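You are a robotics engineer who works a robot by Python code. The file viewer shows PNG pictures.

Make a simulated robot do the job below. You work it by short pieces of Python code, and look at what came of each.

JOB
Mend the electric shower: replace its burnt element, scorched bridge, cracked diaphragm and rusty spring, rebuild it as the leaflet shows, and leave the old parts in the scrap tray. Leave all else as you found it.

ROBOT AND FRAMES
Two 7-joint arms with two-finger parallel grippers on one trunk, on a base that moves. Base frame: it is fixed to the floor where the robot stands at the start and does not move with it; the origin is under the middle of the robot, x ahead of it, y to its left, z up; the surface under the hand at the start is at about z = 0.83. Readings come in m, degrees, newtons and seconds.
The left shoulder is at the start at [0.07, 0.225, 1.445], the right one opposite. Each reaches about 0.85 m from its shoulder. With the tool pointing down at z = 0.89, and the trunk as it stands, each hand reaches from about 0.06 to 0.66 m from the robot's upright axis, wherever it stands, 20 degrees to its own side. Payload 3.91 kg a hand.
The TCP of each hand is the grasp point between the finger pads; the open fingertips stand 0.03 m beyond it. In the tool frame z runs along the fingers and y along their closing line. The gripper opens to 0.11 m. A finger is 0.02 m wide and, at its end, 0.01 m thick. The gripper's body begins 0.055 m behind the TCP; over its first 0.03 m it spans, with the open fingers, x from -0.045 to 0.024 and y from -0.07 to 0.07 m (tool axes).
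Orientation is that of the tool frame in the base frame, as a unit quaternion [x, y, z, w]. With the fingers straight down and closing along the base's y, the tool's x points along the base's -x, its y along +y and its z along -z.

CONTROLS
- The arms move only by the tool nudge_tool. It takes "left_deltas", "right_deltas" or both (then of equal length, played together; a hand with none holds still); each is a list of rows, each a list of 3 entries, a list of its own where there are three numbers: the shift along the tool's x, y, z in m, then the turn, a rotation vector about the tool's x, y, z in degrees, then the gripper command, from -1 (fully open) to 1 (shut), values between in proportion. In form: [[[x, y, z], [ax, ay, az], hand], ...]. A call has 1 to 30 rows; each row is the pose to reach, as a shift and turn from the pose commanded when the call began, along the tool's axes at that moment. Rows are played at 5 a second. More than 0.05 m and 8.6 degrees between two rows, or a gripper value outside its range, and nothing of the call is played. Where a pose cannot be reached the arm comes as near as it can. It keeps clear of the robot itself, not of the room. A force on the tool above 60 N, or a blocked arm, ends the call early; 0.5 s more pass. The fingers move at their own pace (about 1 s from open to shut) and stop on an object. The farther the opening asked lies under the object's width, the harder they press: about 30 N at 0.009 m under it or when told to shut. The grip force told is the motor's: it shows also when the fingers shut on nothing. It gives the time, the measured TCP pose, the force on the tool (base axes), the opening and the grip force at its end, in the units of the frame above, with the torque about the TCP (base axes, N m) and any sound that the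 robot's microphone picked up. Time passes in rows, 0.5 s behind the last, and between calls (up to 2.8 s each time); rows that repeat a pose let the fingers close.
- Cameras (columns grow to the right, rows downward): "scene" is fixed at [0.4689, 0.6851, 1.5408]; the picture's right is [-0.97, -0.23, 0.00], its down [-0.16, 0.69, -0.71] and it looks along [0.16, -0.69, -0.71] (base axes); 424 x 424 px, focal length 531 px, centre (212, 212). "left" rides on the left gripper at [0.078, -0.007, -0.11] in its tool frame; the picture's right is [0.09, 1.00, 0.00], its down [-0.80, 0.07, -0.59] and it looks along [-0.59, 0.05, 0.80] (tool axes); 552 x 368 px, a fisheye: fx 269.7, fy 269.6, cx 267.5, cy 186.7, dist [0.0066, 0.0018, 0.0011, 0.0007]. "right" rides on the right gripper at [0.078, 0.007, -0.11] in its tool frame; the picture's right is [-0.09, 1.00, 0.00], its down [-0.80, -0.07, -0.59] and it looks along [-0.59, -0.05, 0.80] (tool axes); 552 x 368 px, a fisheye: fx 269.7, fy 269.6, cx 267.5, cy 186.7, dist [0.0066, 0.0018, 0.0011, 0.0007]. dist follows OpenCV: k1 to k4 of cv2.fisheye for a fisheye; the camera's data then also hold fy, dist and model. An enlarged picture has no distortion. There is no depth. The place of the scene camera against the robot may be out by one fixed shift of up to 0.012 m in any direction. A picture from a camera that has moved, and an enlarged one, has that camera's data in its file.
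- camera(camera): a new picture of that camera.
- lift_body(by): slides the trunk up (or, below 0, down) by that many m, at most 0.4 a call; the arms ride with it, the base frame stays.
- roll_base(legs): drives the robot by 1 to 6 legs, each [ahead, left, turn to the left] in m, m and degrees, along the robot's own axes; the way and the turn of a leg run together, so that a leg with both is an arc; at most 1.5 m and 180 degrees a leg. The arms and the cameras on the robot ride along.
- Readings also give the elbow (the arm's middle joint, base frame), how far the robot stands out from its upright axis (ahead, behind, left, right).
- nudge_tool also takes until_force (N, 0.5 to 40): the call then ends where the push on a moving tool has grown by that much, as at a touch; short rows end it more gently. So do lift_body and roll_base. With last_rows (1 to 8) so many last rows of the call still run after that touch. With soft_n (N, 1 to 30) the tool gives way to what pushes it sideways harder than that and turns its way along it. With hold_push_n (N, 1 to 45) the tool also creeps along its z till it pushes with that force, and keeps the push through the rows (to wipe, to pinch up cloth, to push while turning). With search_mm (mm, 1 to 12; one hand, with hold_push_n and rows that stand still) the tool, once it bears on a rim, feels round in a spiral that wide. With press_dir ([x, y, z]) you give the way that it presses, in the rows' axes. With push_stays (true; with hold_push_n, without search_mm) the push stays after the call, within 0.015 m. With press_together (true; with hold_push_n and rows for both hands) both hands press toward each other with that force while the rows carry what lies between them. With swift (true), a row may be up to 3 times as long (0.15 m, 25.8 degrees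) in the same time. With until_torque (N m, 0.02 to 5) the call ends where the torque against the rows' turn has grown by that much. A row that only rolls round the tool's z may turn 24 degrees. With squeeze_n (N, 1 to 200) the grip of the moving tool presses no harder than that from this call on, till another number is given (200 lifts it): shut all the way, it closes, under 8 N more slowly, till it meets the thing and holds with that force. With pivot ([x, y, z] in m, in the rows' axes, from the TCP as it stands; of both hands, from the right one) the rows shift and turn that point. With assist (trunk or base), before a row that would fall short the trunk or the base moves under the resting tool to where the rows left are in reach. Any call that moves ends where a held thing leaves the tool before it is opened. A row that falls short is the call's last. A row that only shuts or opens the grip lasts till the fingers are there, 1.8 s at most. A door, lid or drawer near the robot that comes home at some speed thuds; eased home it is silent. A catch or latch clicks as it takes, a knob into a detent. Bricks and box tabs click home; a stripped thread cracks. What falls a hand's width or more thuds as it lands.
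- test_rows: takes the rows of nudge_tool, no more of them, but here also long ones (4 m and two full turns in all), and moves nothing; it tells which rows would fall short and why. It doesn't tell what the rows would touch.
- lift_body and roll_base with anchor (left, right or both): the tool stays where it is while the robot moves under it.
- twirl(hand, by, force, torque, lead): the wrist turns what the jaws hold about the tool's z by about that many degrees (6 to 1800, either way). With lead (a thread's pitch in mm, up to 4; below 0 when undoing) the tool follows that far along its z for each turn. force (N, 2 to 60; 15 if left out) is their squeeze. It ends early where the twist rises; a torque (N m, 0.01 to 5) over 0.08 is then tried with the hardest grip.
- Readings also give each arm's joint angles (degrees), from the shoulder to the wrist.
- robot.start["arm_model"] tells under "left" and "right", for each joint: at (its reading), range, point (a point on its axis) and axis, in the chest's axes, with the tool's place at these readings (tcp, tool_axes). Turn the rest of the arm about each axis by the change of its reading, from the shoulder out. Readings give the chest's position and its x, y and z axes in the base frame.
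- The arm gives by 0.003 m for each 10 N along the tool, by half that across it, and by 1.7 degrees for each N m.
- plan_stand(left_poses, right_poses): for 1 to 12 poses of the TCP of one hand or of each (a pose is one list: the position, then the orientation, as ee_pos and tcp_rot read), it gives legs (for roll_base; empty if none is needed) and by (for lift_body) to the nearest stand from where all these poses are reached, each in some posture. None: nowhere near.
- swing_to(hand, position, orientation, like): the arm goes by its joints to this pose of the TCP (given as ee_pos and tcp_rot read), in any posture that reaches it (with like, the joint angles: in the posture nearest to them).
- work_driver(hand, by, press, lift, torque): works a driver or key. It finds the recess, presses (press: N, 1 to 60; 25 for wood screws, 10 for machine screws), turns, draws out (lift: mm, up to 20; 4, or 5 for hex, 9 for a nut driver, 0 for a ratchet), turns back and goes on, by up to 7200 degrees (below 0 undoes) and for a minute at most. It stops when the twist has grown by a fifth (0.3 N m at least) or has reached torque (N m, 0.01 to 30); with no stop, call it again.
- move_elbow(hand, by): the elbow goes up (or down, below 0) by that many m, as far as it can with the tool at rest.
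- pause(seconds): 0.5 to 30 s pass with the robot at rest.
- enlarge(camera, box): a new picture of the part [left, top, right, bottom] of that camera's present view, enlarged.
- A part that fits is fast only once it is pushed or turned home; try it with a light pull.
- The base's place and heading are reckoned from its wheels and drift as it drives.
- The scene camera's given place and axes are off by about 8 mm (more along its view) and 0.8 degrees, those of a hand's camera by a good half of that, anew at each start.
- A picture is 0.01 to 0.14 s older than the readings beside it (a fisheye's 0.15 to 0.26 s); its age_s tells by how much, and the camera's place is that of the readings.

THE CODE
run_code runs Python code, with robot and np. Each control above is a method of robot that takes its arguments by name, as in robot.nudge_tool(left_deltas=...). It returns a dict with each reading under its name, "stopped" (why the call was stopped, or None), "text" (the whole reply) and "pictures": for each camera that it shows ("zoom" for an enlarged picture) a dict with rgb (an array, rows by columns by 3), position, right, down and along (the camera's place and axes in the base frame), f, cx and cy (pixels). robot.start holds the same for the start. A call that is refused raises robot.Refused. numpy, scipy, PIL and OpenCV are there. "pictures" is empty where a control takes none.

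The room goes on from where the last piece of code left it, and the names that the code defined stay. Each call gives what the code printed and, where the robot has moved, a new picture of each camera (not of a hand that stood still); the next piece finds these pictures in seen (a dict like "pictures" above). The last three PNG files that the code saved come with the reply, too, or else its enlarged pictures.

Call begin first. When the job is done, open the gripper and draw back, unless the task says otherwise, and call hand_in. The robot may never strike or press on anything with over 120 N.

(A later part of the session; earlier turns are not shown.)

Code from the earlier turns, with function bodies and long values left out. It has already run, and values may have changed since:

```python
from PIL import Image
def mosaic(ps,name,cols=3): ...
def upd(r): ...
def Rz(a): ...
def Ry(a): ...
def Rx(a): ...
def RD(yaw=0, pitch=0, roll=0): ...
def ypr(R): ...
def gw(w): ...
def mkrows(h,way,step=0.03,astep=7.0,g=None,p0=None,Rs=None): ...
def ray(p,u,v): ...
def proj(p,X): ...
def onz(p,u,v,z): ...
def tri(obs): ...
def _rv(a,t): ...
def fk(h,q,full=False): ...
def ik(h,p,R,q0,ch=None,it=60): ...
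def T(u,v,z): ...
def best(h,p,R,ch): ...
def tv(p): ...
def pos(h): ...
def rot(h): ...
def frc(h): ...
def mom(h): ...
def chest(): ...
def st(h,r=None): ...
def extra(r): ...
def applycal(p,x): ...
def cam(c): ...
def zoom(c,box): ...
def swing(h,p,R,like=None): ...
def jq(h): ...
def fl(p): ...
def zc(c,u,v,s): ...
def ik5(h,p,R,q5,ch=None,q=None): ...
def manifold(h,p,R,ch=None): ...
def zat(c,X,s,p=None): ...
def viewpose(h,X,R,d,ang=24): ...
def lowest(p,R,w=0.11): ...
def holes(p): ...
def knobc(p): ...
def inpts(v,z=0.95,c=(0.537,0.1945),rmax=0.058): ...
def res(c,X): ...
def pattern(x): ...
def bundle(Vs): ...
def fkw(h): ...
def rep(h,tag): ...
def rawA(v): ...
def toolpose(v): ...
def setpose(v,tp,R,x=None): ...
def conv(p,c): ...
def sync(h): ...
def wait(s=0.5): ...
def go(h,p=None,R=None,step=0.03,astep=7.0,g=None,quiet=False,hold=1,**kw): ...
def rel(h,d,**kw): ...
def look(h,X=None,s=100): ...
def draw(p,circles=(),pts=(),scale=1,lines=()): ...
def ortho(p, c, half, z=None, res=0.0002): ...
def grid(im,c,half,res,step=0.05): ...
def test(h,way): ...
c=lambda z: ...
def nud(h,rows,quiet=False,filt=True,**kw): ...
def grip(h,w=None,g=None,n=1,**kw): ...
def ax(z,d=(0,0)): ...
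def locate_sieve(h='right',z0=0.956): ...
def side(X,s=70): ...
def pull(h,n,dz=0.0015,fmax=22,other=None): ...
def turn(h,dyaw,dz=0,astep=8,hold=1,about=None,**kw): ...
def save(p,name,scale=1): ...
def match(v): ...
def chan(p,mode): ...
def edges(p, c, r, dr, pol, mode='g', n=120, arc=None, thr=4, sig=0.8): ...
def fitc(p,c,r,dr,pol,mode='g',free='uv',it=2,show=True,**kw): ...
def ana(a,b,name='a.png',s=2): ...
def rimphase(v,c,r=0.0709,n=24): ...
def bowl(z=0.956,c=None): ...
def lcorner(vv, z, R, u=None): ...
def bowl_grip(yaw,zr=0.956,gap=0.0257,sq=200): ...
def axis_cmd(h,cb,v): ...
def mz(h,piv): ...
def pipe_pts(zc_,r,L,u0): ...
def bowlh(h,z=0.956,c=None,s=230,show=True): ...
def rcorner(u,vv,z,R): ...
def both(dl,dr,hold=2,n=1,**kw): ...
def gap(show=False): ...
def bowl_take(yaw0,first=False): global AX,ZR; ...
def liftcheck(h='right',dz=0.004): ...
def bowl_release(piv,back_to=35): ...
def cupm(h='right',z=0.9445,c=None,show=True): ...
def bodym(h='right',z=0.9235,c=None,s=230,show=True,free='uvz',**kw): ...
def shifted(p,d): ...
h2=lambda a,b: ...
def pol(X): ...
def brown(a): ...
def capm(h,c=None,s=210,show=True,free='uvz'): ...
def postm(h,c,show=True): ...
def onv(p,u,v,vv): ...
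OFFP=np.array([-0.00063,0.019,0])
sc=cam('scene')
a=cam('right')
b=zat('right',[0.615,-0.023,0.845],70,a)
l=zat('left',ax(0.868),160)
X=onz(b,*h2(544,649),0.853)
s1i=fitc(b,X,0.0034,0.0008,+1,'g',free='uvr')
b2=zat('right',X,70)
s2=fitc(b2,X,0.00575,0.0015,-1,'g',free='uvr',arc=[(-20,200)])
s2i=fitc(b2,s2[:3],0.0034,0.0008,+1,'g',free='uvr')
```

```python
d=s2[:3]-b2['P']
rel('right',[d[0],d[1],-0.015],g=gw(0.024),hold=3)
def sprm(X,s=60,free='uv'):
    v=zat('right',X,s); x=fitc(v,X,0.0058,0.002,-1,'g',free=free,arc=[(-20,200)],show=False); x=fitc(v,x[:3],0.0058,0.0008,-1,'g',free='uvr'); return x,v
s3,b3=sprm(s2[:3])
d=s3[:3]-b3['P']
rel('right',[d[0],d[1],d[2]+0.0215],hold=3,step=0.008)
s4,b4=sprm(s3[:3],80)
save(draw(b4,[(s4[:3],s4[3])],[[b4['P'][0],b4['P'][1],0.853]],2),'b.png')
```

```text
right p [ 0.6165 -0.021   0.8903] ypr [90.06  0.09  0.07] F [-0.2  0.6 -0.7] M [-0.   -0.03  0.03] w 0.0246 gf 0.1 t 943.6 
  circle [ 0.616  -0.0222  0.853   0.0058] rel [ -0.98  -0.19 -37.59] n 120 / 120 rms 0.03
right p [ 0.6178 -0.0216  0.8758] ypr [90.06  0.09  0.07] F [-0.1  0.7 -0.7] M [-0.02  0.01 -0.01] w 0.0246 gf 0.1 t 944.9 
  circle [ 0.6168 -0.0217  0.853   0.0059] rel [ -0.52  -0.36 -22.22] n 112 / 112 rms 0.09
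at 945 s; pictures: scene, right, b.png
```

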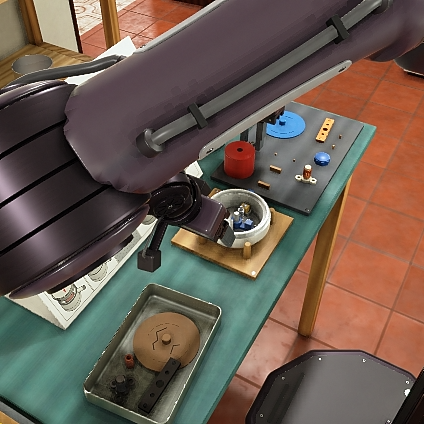

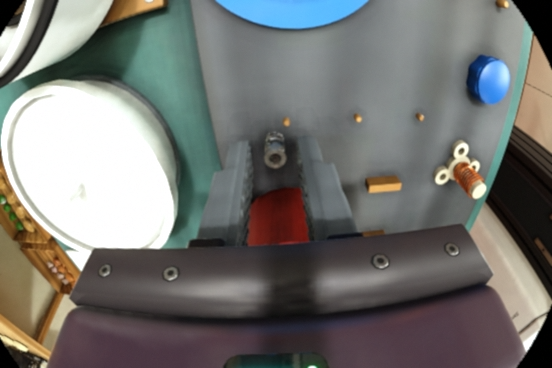

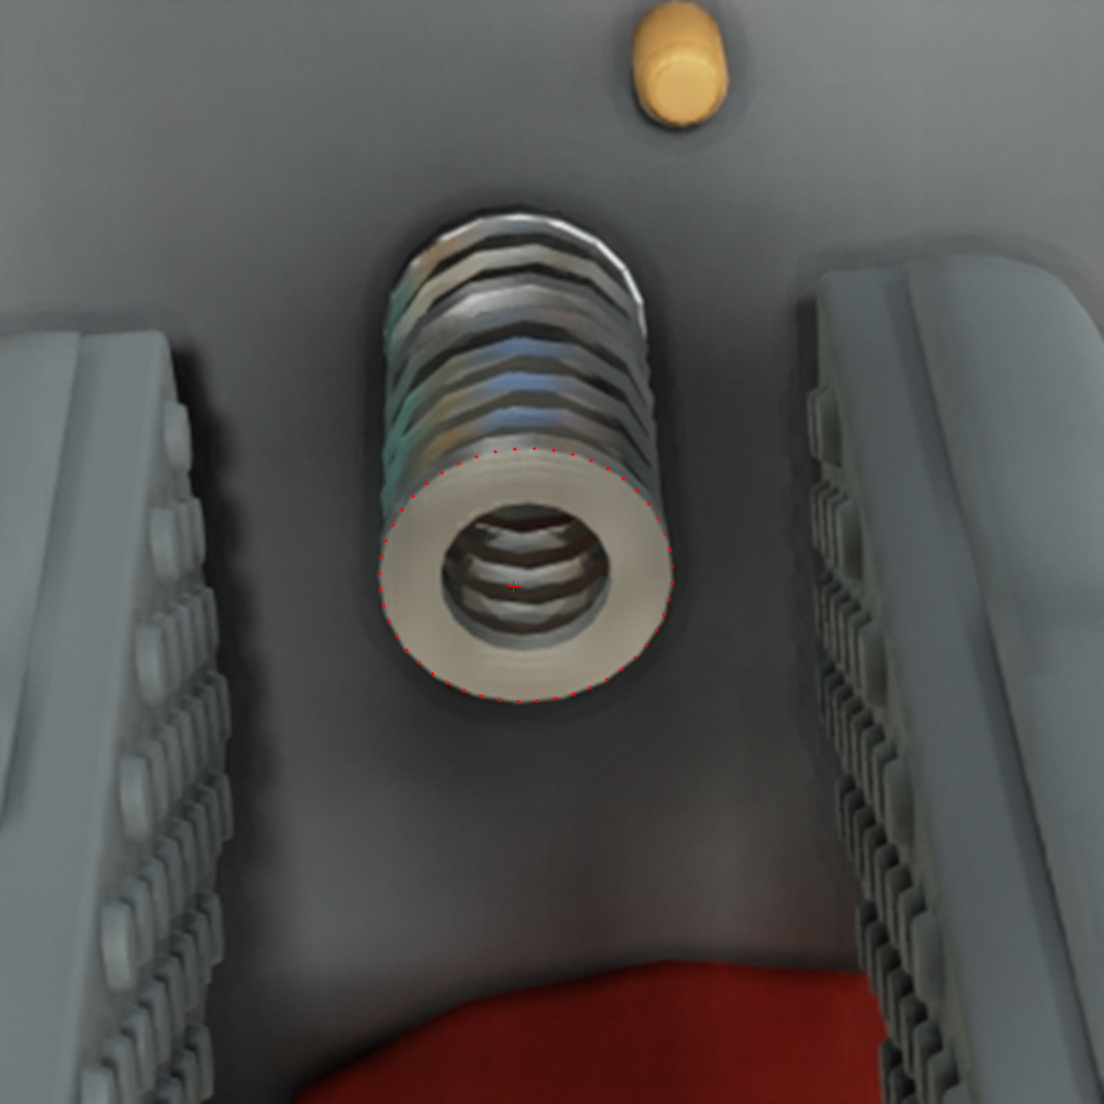

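```python
rel('right',[-0.0004,0,-0.001],hold=2)
grip('right',g=1,n=2,squeeze_n=12)
wait(0.6); st('right')
s5,b5=sprm(s4[:3],80)
rel('right',[0,0,0.012],step=0.004,hold=2)
s6,b6=sprm(s5[:3]+[0,0,0.012],80)
mosaic([b5,b6],'b.png',2)
```

```text
right p [ 0.6166 -0.0212  0.8734] ypr [90.06  0.09  0.07] F [ 0.6 -0.   0.6] M [-0.01 -0.01 -0.01] w 0.0246 gf 0.0 t 945.6 
right p [ 0.6169 -0.0206  0.8734] ypr [89.99 -0.27 -0.21] F [-0.5 -0.5  0.1] M [-0.02 -0.01 -0.04] w 0.0107 gf 13.5 t 947.3 
right p [ 0.6167 -0.0214  0.8729] ypr [89.99 -0.27 -0.21] F [-0.2 -0.4 -0.1] M [ 0.03 -0.03  0.  ] w 0.0107 gf 13.7 t 947.9 
  circle [ 0.6169 -0.0219  0.853   0.0059] rel [  0.39  -0.55 -20.02] n 107 / 107 rms 0.20
right p [ 0.6181 -0.0212  0.8846] ypr [89.99 -0.27 -0.21] F [-0.1 -1.  -1.2] M [-0.02 -0.01 -0.02] w 0.0107 gf 13.6 t 949.0 
  circle [ 0.6176 -0.0217  0.865   0.006 ] rel [  0.1   -0.7  -20.03] n 102 / 103 rms 0.19
at 949 s; pictures: scene, right, b.png
```

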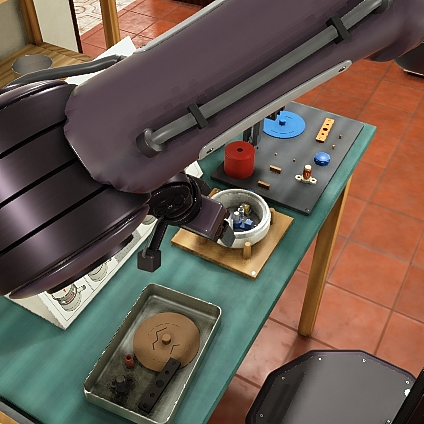

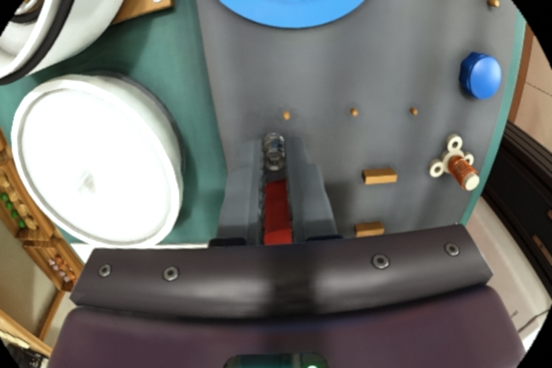

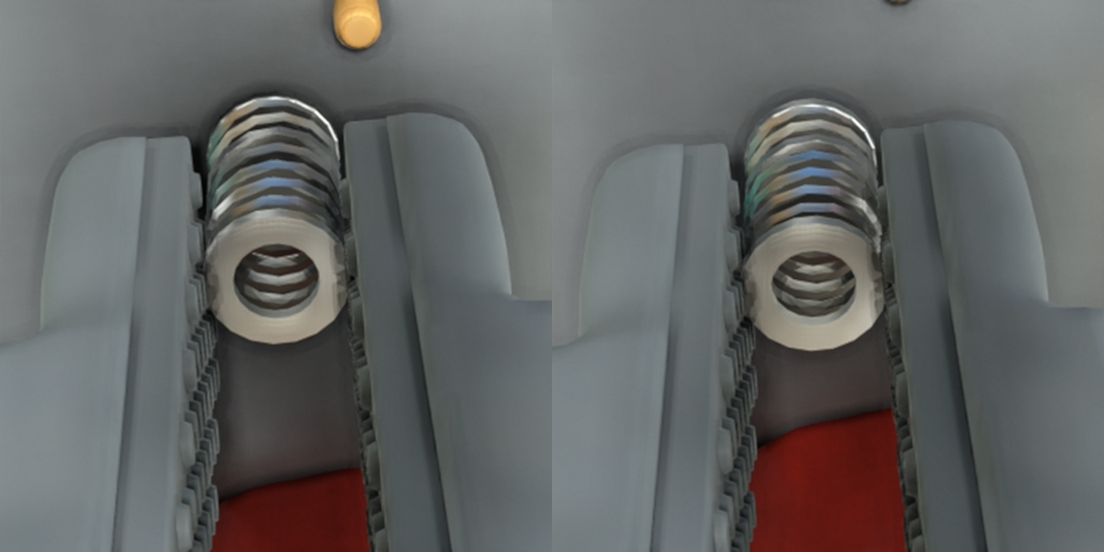

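```python
go('left',[0.54,0.33,0.955],RD(-90,-28),hold=2)
go('right',[0.61,-0.02,0.97],RD(90,0))
go('right',ax(0.97,(0,0.0)),RD(90,0))
go('right',ax(0.935,(OFFP[0],OFFP[1]-0.0)),RD(90,0),hold=3)
cx_,v_=capm('right')
l=zat('left',ax(0.885,(0,0.019)),90)
r_=zat('right',ax(0.878,(0,0.015)),110)
save(draw(v_,[(cx_[:3],cx_[3])],[],1),'a.png'); save(fl(l),'l.png',2); save(draw(r_,[(cx_[:3]+[OFFP[0],OFFP[1],0],0.0025),(cx_[:3],0.005)],[],2),'b.png')
```

```text
left p [0.5406 0.3305 0.9565] ypr [-89.49 -28.18  -0.05] F [-0.1  0.7 -0.6] M [ 0.02  0.02 -0.01] w 0.0801 gf 0.1 t 950.2 
right p [ 0.6111 -0.0184  0.9715] ypr [89.99 -0.21 -0.3 ] F [-0.2  0.1 -0.8] M [0.   0.03 0.03] w 0.0107 gf 13.6 t 951.3 
right p [0.5396 0.1902 0.9691] ypr [89.83 -0.16  0.02] F [ 0.5 -0.2  0.1] M [-0.02  0.    0.02] w 0.0107 gf 14.5 t 953.5 
right p [0.5384 0.2128 0.9348] ypr [89.99  0.18  0.14] F [-1.   1.5  0.5] M [0.02 0.01 0.01] w 0.0107 gf 14.3 t 954.5 
  circle [0.539  0.193  0.8746 0.047 ] rel [  0.63 -20.2  -60.57] n 86 / 93 rms 0.10
at 955 s; pictures: scene, right, left, a.png, l.png, b.png
```

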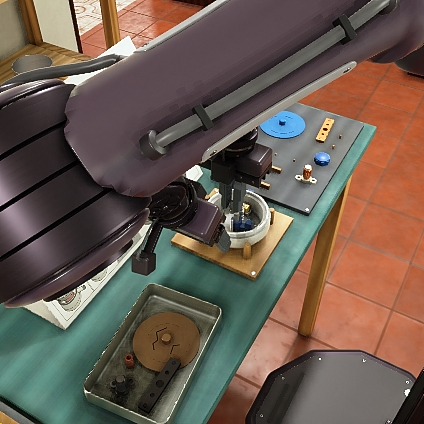

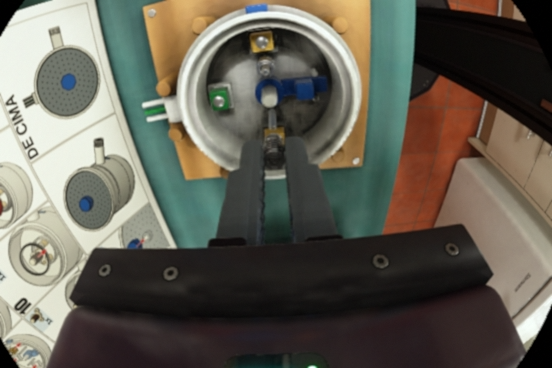

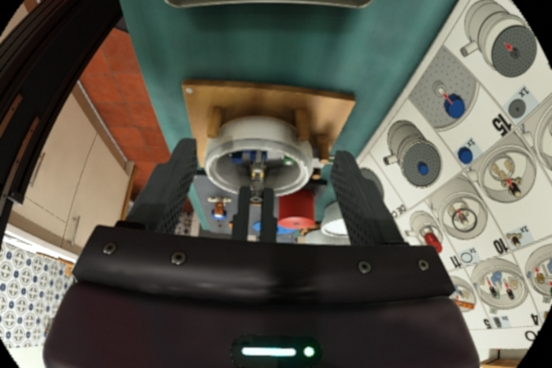

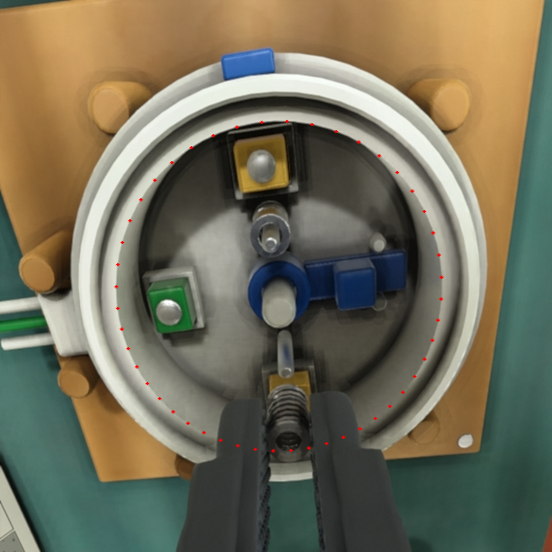

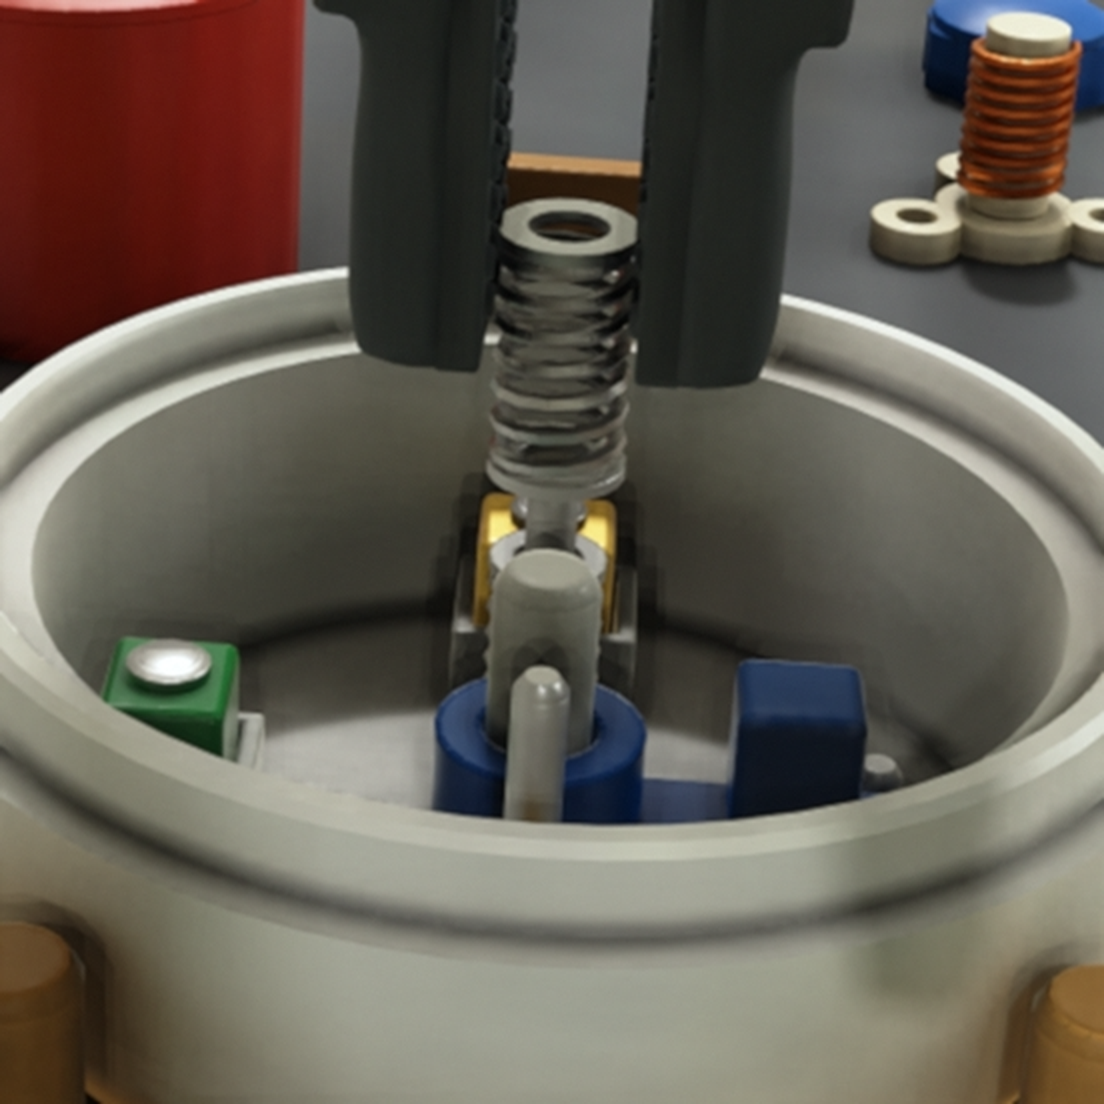

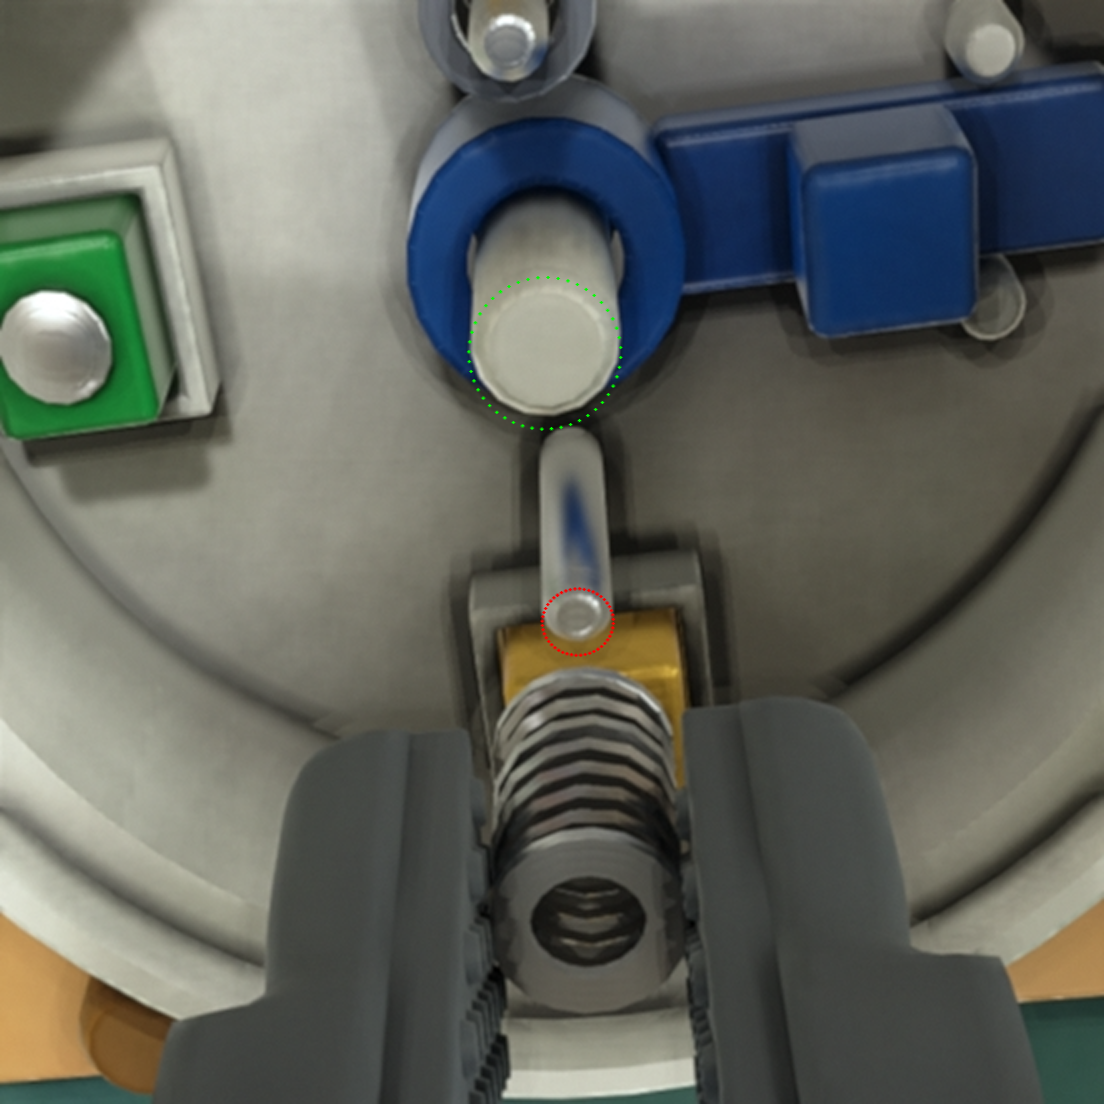

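```python
def f2(a,b):  # pixel in flipped, 2x picture -> raw pixel
    x,y=h2(a,b); return (551-x,551-y)
pin=tri([(r_,*h2(577,616)),(l,*f2(543,678))]); top=tri([(r_,*h2(588,920)),(l,*f2(569,226))]); post=tri([(r_,*h2(546,345)),(l,*f2(547,570))])
print('pin',pin,'\ntop',top,'\npost',post,'\nTCP',r_['P'])
print('top-TCP',(top[0]-r_['P'])*1000,'pin-top',(pin[0]-top[0])*1000)
T0=top[0]
mosaic([draw(r_,[(T0,0.0058),(T0-[0,0,0.022],0.0058)],[pin[0]],1),draw(l,[(T0,0.0058),(T0-[0,0,0.022],0.0058)],[pin[0]],1)[::-1,::-1]],'m.png',2)
save(np.array(Image.open('m.png')),'m.png',1.5)
```

```text
pin (array([0.5389, 0.2128, 0.872 ]), [0.52, 0.52]) 
top (array([0.5391, 0.2128, 0.9142]), [0.61, 0.61]) 
post (array([0.5396, 0.1933, 0.872 ]), [0.71, 0.71]) 
TCP [0.5383 0.2132 0.9352]
top-TCP [  0.7433  -0.4556 -21.0182] pin-top [ -0.1887  -0.0034 -42.1687]
at 955 s; pictures: m.png
```

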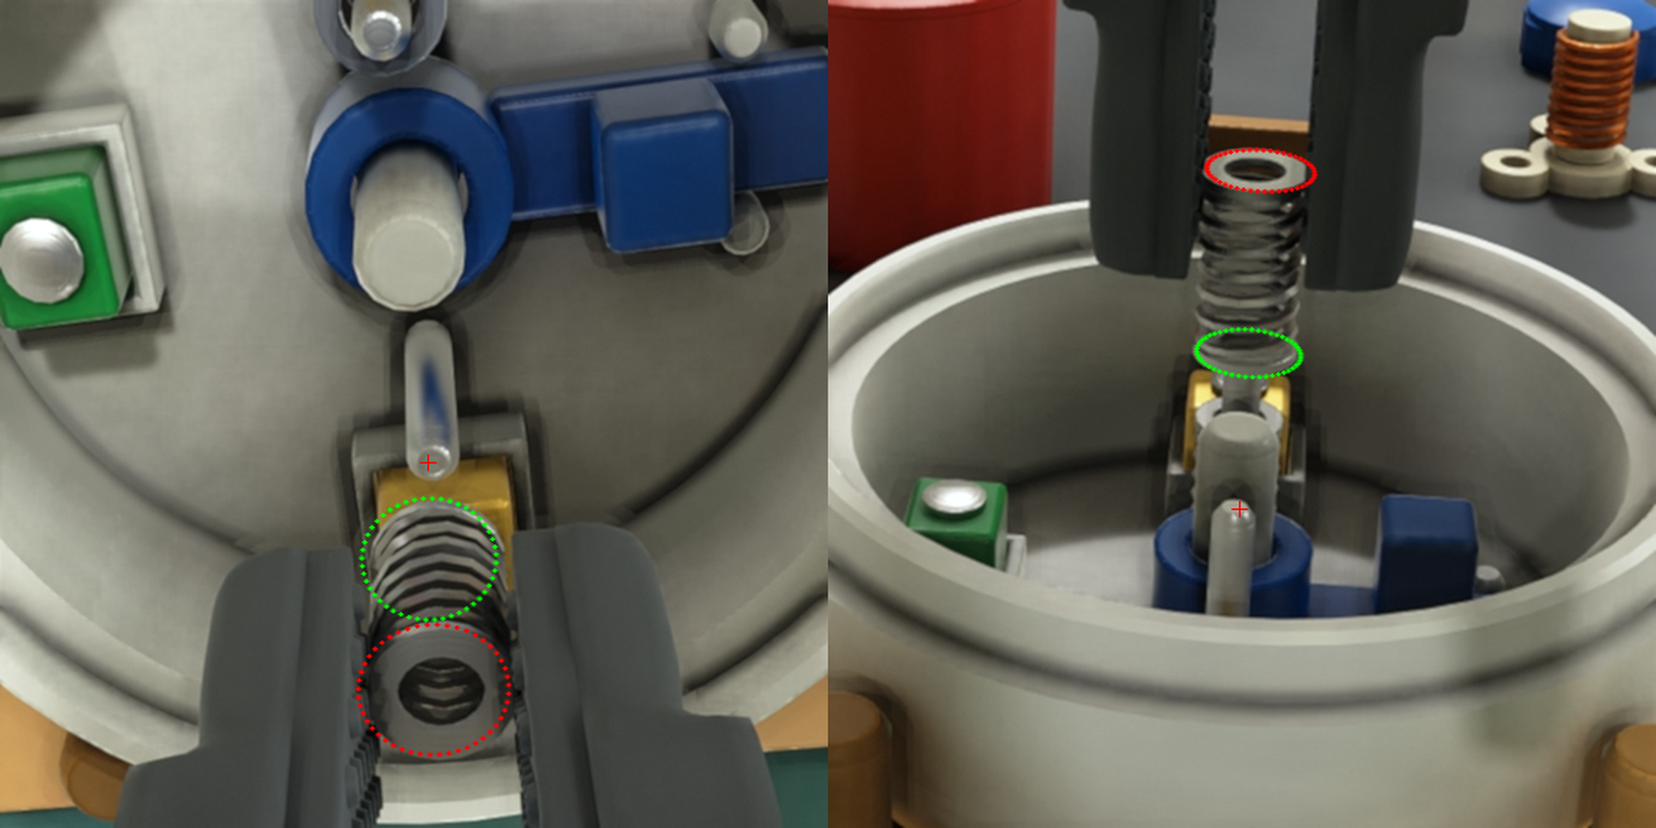

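```python
rel('right',[0,0,-0.017],step=0.005,hold=3)
l=zat('left',ax(0.88,(0,0.019)),60)
r_=zat('right',ax(0.875,(0,0.008)),80)
save(fl(l),'l.png',2); save(r_,'b.png',2)
```

```text
right p [0.5407 0.2123 0.9171] ypr [89.99  0.18  0.14] F [-0.  -0.9 -0.2] M [-0.01 -0.01  0.03] w 0.0107 gf 13.6 t 956.0
at 956 s; pictures: scene, right, l.png, b.png
```

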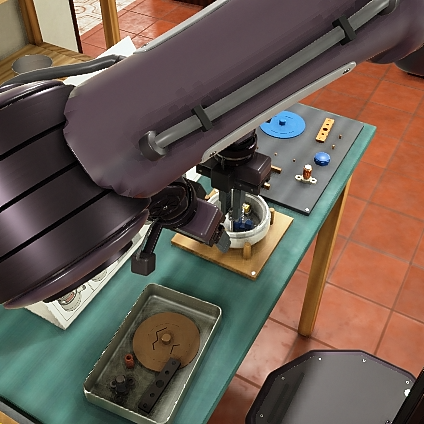

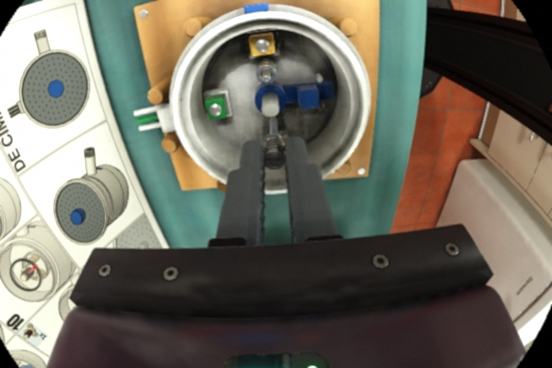

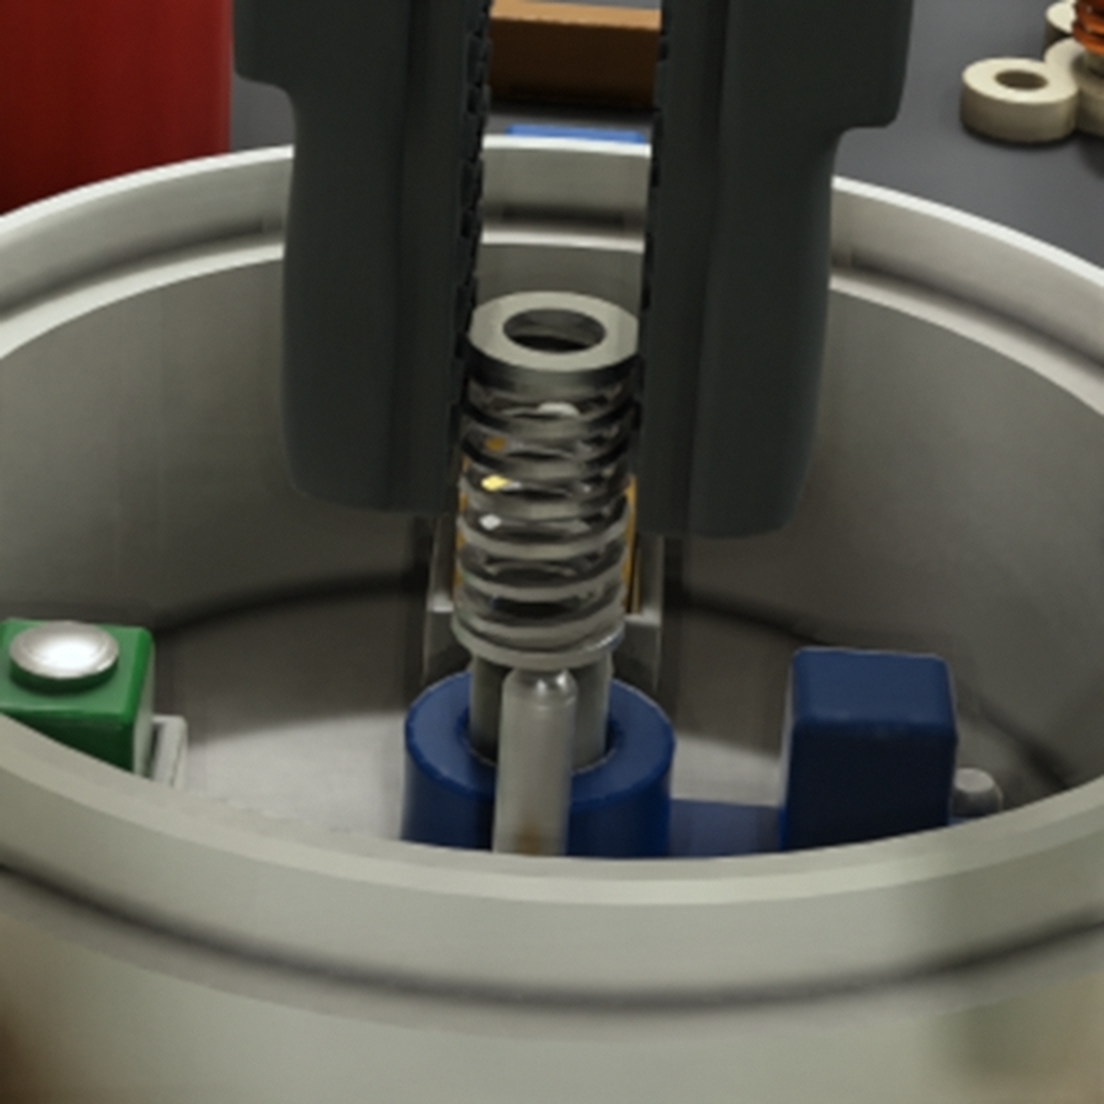

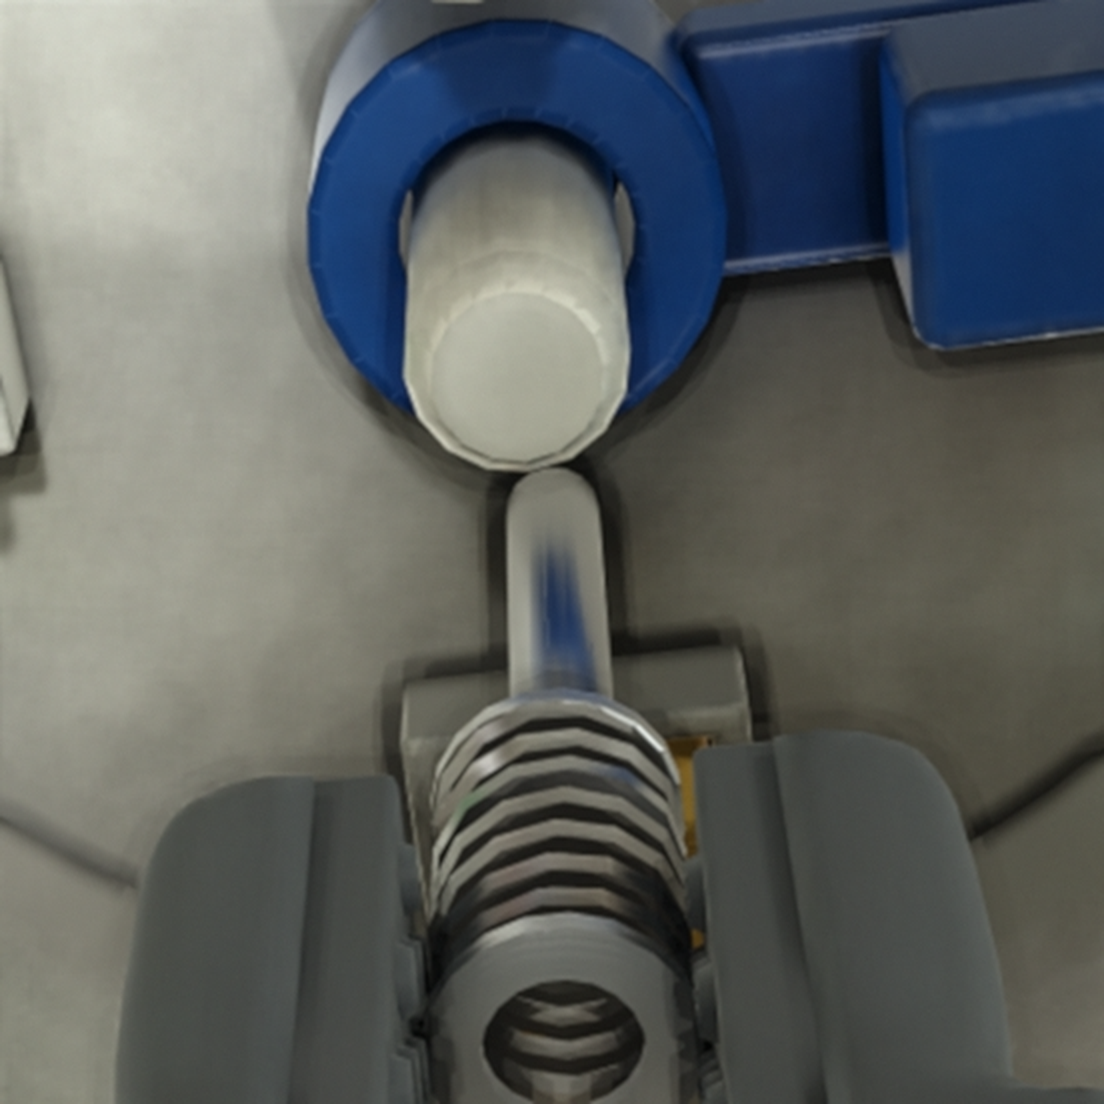

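```python
top=tri([(r_,*h2(563,1043)),(l,*f2(554,329))]); post=tri([(r_,*h2(515,372)),(l,*f2(541,680))])
pl=ray(l,*f2(541,678)); pr=ray(r_,*h2(515,372))
postc=onz(r_,*h2(515,372),0.872); print('top',top,'post',postc, 'pin from left',onv(l,*f2(541,678),0.2128))
print('top-post',(top[0]-postc)*1000)
rel('right',[-0.0002,0,-0.006],step=0.0015,hold=2,until_force=2.5)
rel('right',[0,0,-0.006],step=0.002,hold=2,until_force=2.5)
l=zat('left',ax(0.875,(0,0.019)),60)
r_=zat('right',ax(0.868,(0,0.012)),80)
mosaic([fl(l),r_],'m.png',2)
```

```text
top (array([0.5401, 0.2117, 0.8967]), [0.15, 0.15]) post [0.5403 0.1925 0.872 ] pin from left [0.5393 0.2128 0.8711]
top-post [-0.1818 19.2366 24.6911]
right p [0.5401 0.2129 0.9125] ypr [89.99  0.18  0.14] F [-0.1 -0.2 -0.4] M [-0.02  0.04 -0.04] w 0.0107 gf 13.5 t 957.6 
right p [0.5401 0.2138 0.9052] ypr [89.99  0.18  0.14] F [-0.9 -0.1 -0.5] M [ 0.01 -0.03  0.  ] w 0.0107 gf 14.6 t 959.0
at 959 s; pictures: scene, right, m.png
```

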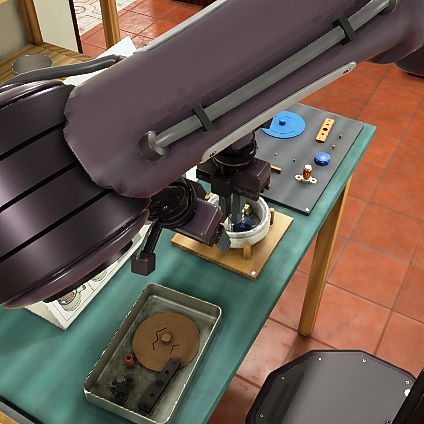

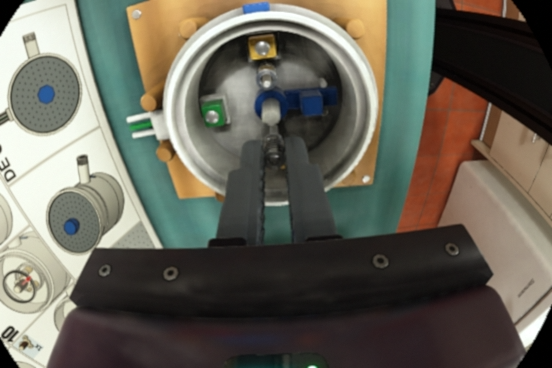

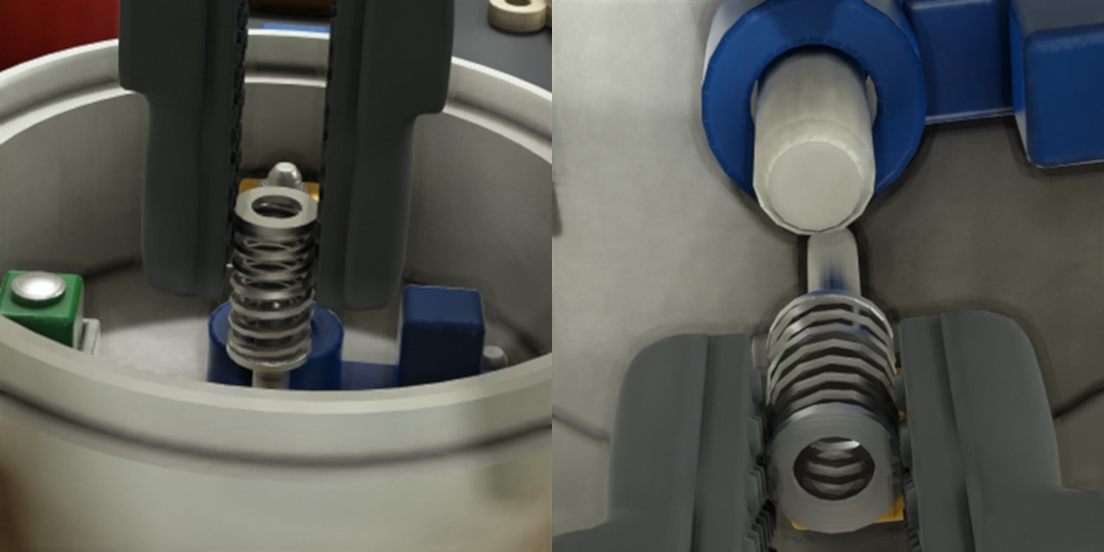

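```python
r=rel('right',[0,0,-0.018],step=0.003,hold=2,until_force=2.5)
r1=zat('right',ax(0.862,(0,0.012)),80)
grip('right',w=0.020,n=2)
r2=zat('right',ax(0.862,(0,0.012)),80)
rel('right',[0,0,0.04],step=0.008,hold=3)
l=zat('left',ax(0.865,(0,0.005)),60)
r3=zat('right',ax(0.862),110)
mosaic([r1,r2,fl(l),r3],'m.png',2)
```

```text
right p [0.5395 0.2124 0.8874] ypr [89.99  0.18  0.14] F [-0.7 -0.5 -1. ] M [0.03 0.01 0.02] w 0.0107 gf 13.9 t 960.7 
right p [0.5394 0.2122 0.8873] ypr [89.99  0.27  0.21] F [-0.3  0.7 -1. ] M [ 0.01  0.01 -0.02] w 0.0197 gf 0.0 t 961.7 
right p [0.5409 0.2135 0.9279] ypr [89.99  0.11  0.23] F [-0.4  0.7 -1.3] M [-0.01 -0.    0.01] w 0.0197 gf 0.0 t 963.4
at 963 s; pictures: scene, right, m.png
```

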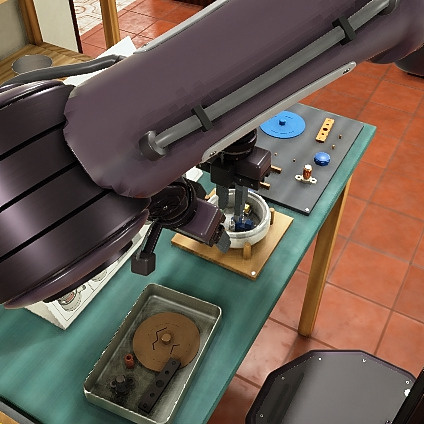

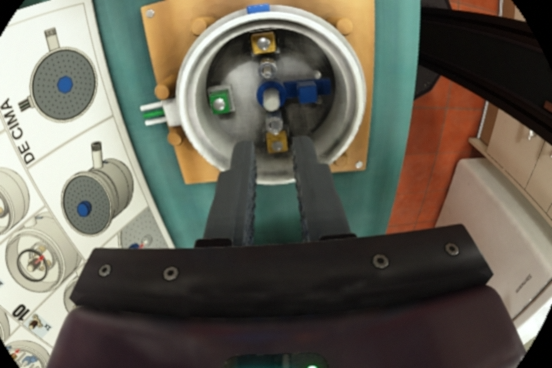

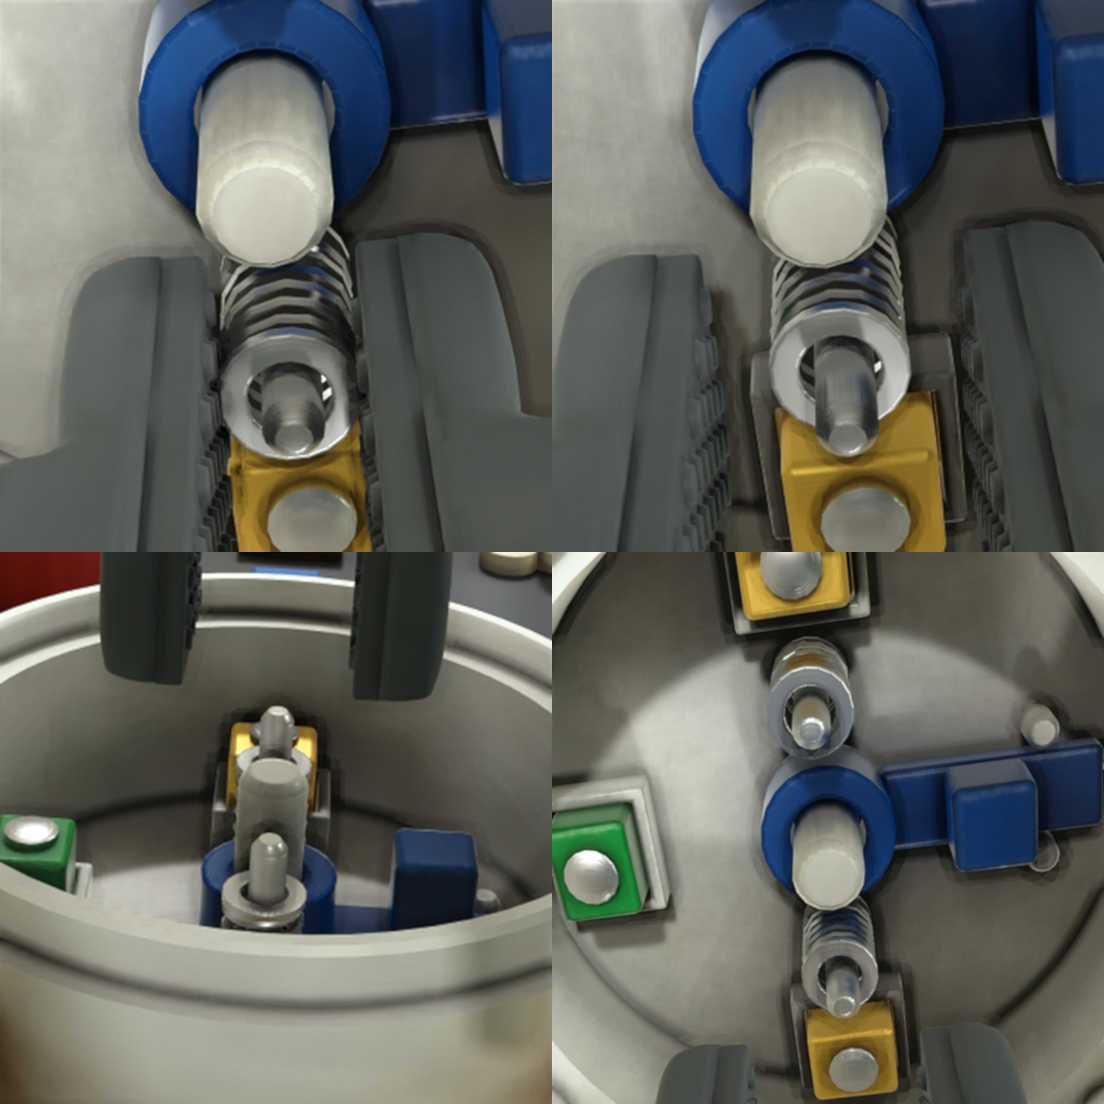

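```python
pA=onz(r3,260,183,0.872); pB=onz(r3,291,455,0.872); print(pA,pB,(pA+pB)/2,np.linalg.norm(pA-pB),np.degrees(np.arctan2(*(pB-pA)[[1,0]])))
go('right',ax(1.0),RD(90,0),g=gw(0.035),squeeze_n=200)
test('right',[([0.506,-0.16,0.98],RD(95,0)),([0.506,-0.16,0.865],RD(95,0))])
go('right',[0.506,-0.160,0.99],RD(95,0))
go('right',[0.506,-0.160,0.92],RD(95,0),hold=3)
a=cam('right'); b=zat('right',[0.506,-0.160,0.84],170,a); save(b,'b.png',2)
```

```text
[0.5402 0.1747 0.872 ] [0.5391 0.2122 0.872 ] [0.5396 0.1934 0.872 ] 0.03755749292974296 91.61619613767388
right p [0.5413 0.1956 0.9997] ypr [89.99  0.18  0.14] F [-0.5  0.1  0. ] M [ 0.    0.   -0.05] w 0.0348 gf 0.0 t 964.6 
every row is in reach
right p [ 0.5057 -0.1588  0.9902] ypr [95.04 -0.16  0.02] F [ 1.  -0.9  1.1] M [-0.04 -0.    0.  ] w 0.0348 gf 0.0 t 968.0 
right p [ 0.506  -0.1596  0.9187] ypr [95.04 -0.16  0.02] F [ 0.5  0.1 -0.3] M [-0.    0.01  0.  ] w 0.0348 gf 0.1 t 969.3
at 969 s; pictures: scene, right, b.png
```

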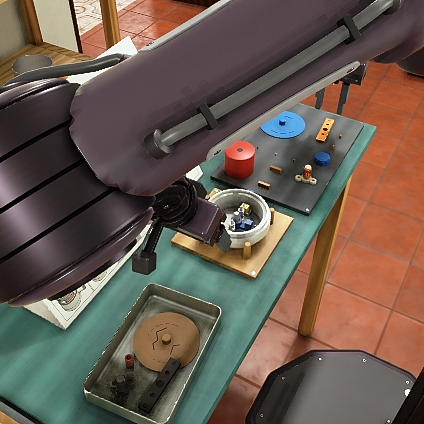

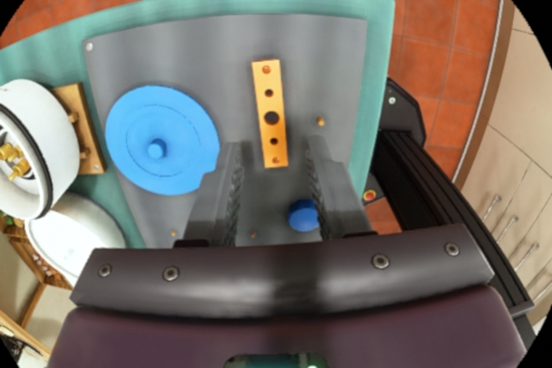

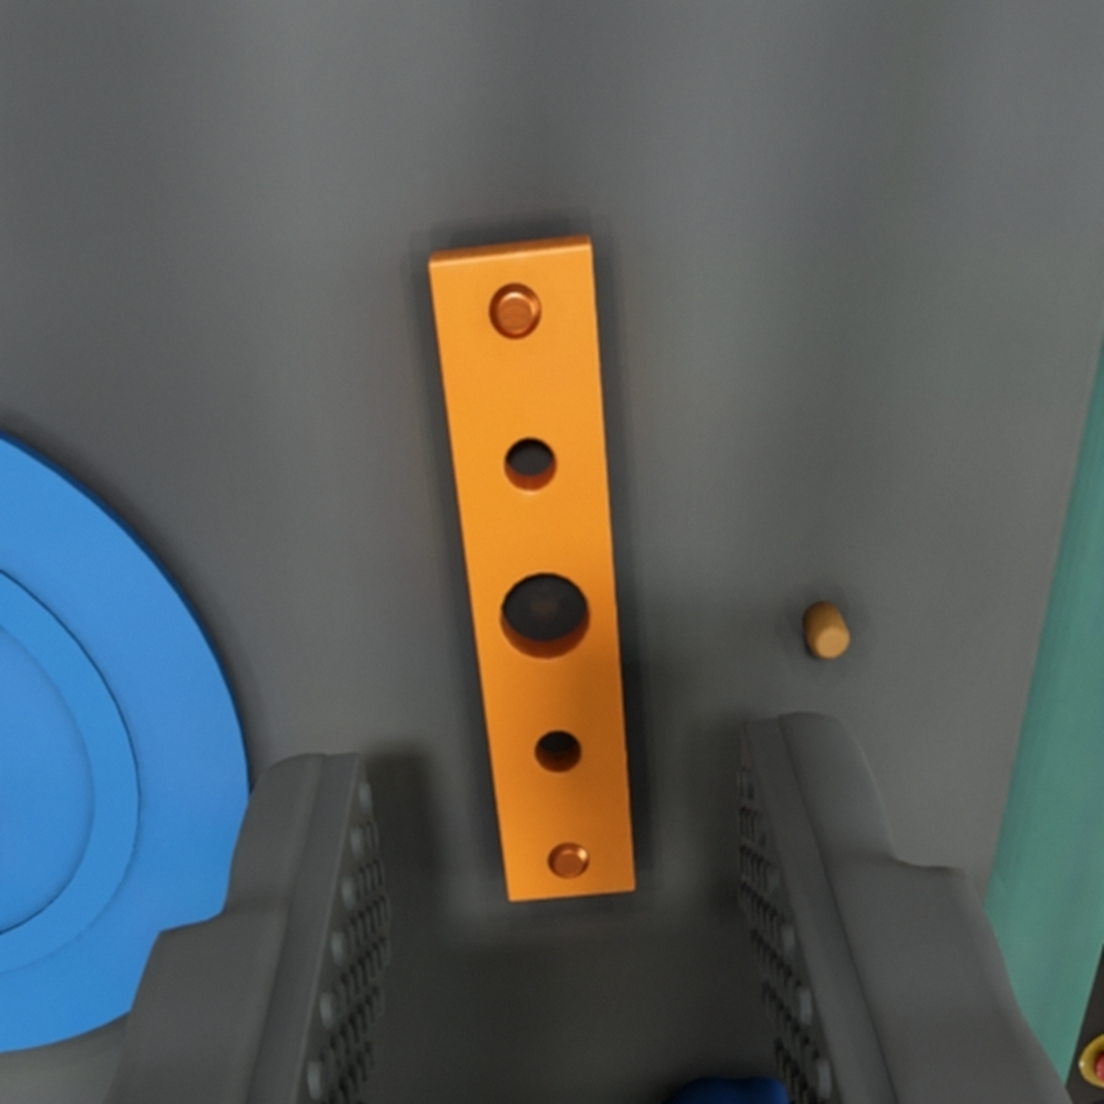

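```python
for z in (0.838,0.840,0.842):
    C=np.array([onz(b,*h2(*q),z) for q in [(430,264),(592,245),(635,890),(509,901)]]); H=np.array([onz(b,*h2(*q),z) for q in [(530,464),(545,614),(558,751)]])
    L=((C[2]+C[3])-(C[0]+C[1]))/2
    print(z,'len',np.linalg.norm(L),'wid',np.linalg.norm(C[0]-C[1]),np.linalg.norm(C[2]-C[3]),'dir',np.degrees(np.arctan2(L[1],L[0])),'centre',C.mean(0),'holes',H[1],np.linalg.norm(H[0]-H[1]),np.linalg.norm(H[2]-H[1]),np.degrees(np.arctan2(*(H[2]-H[0])[[1,0]])))
print(b['P'],ypr(b['R']))
hs=[fitc(b,onz(b,*h2(*q),0.840),r0,0.001,+1,'g',free='uvr') for q,r0 in [((530,464),0.003),((545,614),0.0056),((558,751),0.003)]]
```

```text
0.838 len 0.08449141459031846 wid 0.018061735872288955 0.01824432523438209 dir 95.46141116994116 centre [ 0.5062 -0.1591  0.838 ] holes [ 0.5063 -0.1595  0.838 ] 0.018895908548256207 0.019436221642202958 95.57345897635568
0.84 len 0.08356914574449309 wid 0.017864582393710006 0.01804517869554889 dir 95.4614111699412 centre [ 0.5063 -0.1599  0.84  ] holes [ 0.5063 -0.1603  0.84  ] 0.01868964963009129 0.019224064918492285 95.5734589763556
0.842 len 0.08264687689866769 wid 0.017667428915131057 0.017846032156715867 dir 95.46141116994116 centre [ 0.5063 -0.1608  0.842 ] holes [ 0.5063 -0.1612  0.842 ] 0.018483390711926402 0.01901190819478164 95.57345897635584
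[ 0.5056 -0.1593  0.9189] [95.0266 -0.2216  0.0302]
  circle [ 0.5082 -0.1789  0.84    0.0031] rel [  2.61 -19.63 -78.9 ] n 120 / 120 rms 0.04
  circle [ 0.5064 -0.1601  0.84    0.0056] rel [  0.79  -0.79 -78.9 ] n 120 / 120 rms 0.04
  circle [ 0.5045 -0.1412  0.84    0.0031] rel [ -1.04  18.13 -78.9 ] n 120 / 120 rms 0.04
at 969 s; pictures: none, as the robot has not moved
```

```python
def brm(c,yaw,z,s=150,show=True):
    v=zat('right',[c[0],c[1],z],s); e=np.array([np.cos(np.radians(yaw)),np.sin(np.radians(yaw)),0]); c=np.array([c[0],c[1],z])
    h0=fitc(v,c,0.0056,0.002,+1,'org',free='uv',show=False,thr=2); 
    hs=[fitc(v,h0[:3]+k*0.019*e,r0,0.001,+1,'g',free='uvr',show=False,thr=2) for k,r0 in [(-1,0.0031),(0,0.0056),(1,0.0031)]]
    d=hs[2][:3]-hs[0][:3]; yw=np.degrees(np.arctan2(d[1],d[0])); cc=(hs[0][:3]+hs[1][:3]+hs[2][:3])/3
    if show: print(' bridge',cc,'rel',np.round((cc-v['P'])*1000,2),'yaw %.2f'%yw,'tool yaw %.2f'%ypr(v['R'])[0],'spacing %.2f'%(np.linalg.norm(d)*500),'r',[round(h[3]*1000,2) for h in hs])
    return cc,yw,v,hs
go('right',[0.5064,-0.1597,0.88],RD(95.55,0),g=gw(0.03),hold=3)
cb_,yb,vb,hs=brm([0.5064,-0.1597],95.5,0.839,200)
save(draw(vb,[(h[:3],h[3]) for h in hs],[],2),'b.png')
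```

```text
right p [ 0.5063 -0.1602  0.8801] ypr [95.61  0.23 -0.1 ] F [-0.1 -0.1  0.5] M [-0.   -0.02 -0.01] w 0.0296 gf 0.2 t 970.6 
 bridge [ 0.5067 -0.1608  0.839 ] rel [  0.13  -0.77 -41.57] yaw 95.57 tool yaw 95.56 spacing 19.07 r [np.float64(3.07), np.float64(5.65), np.float64(3.1)]
at 971 s; pictures: scene, right, b.png
```

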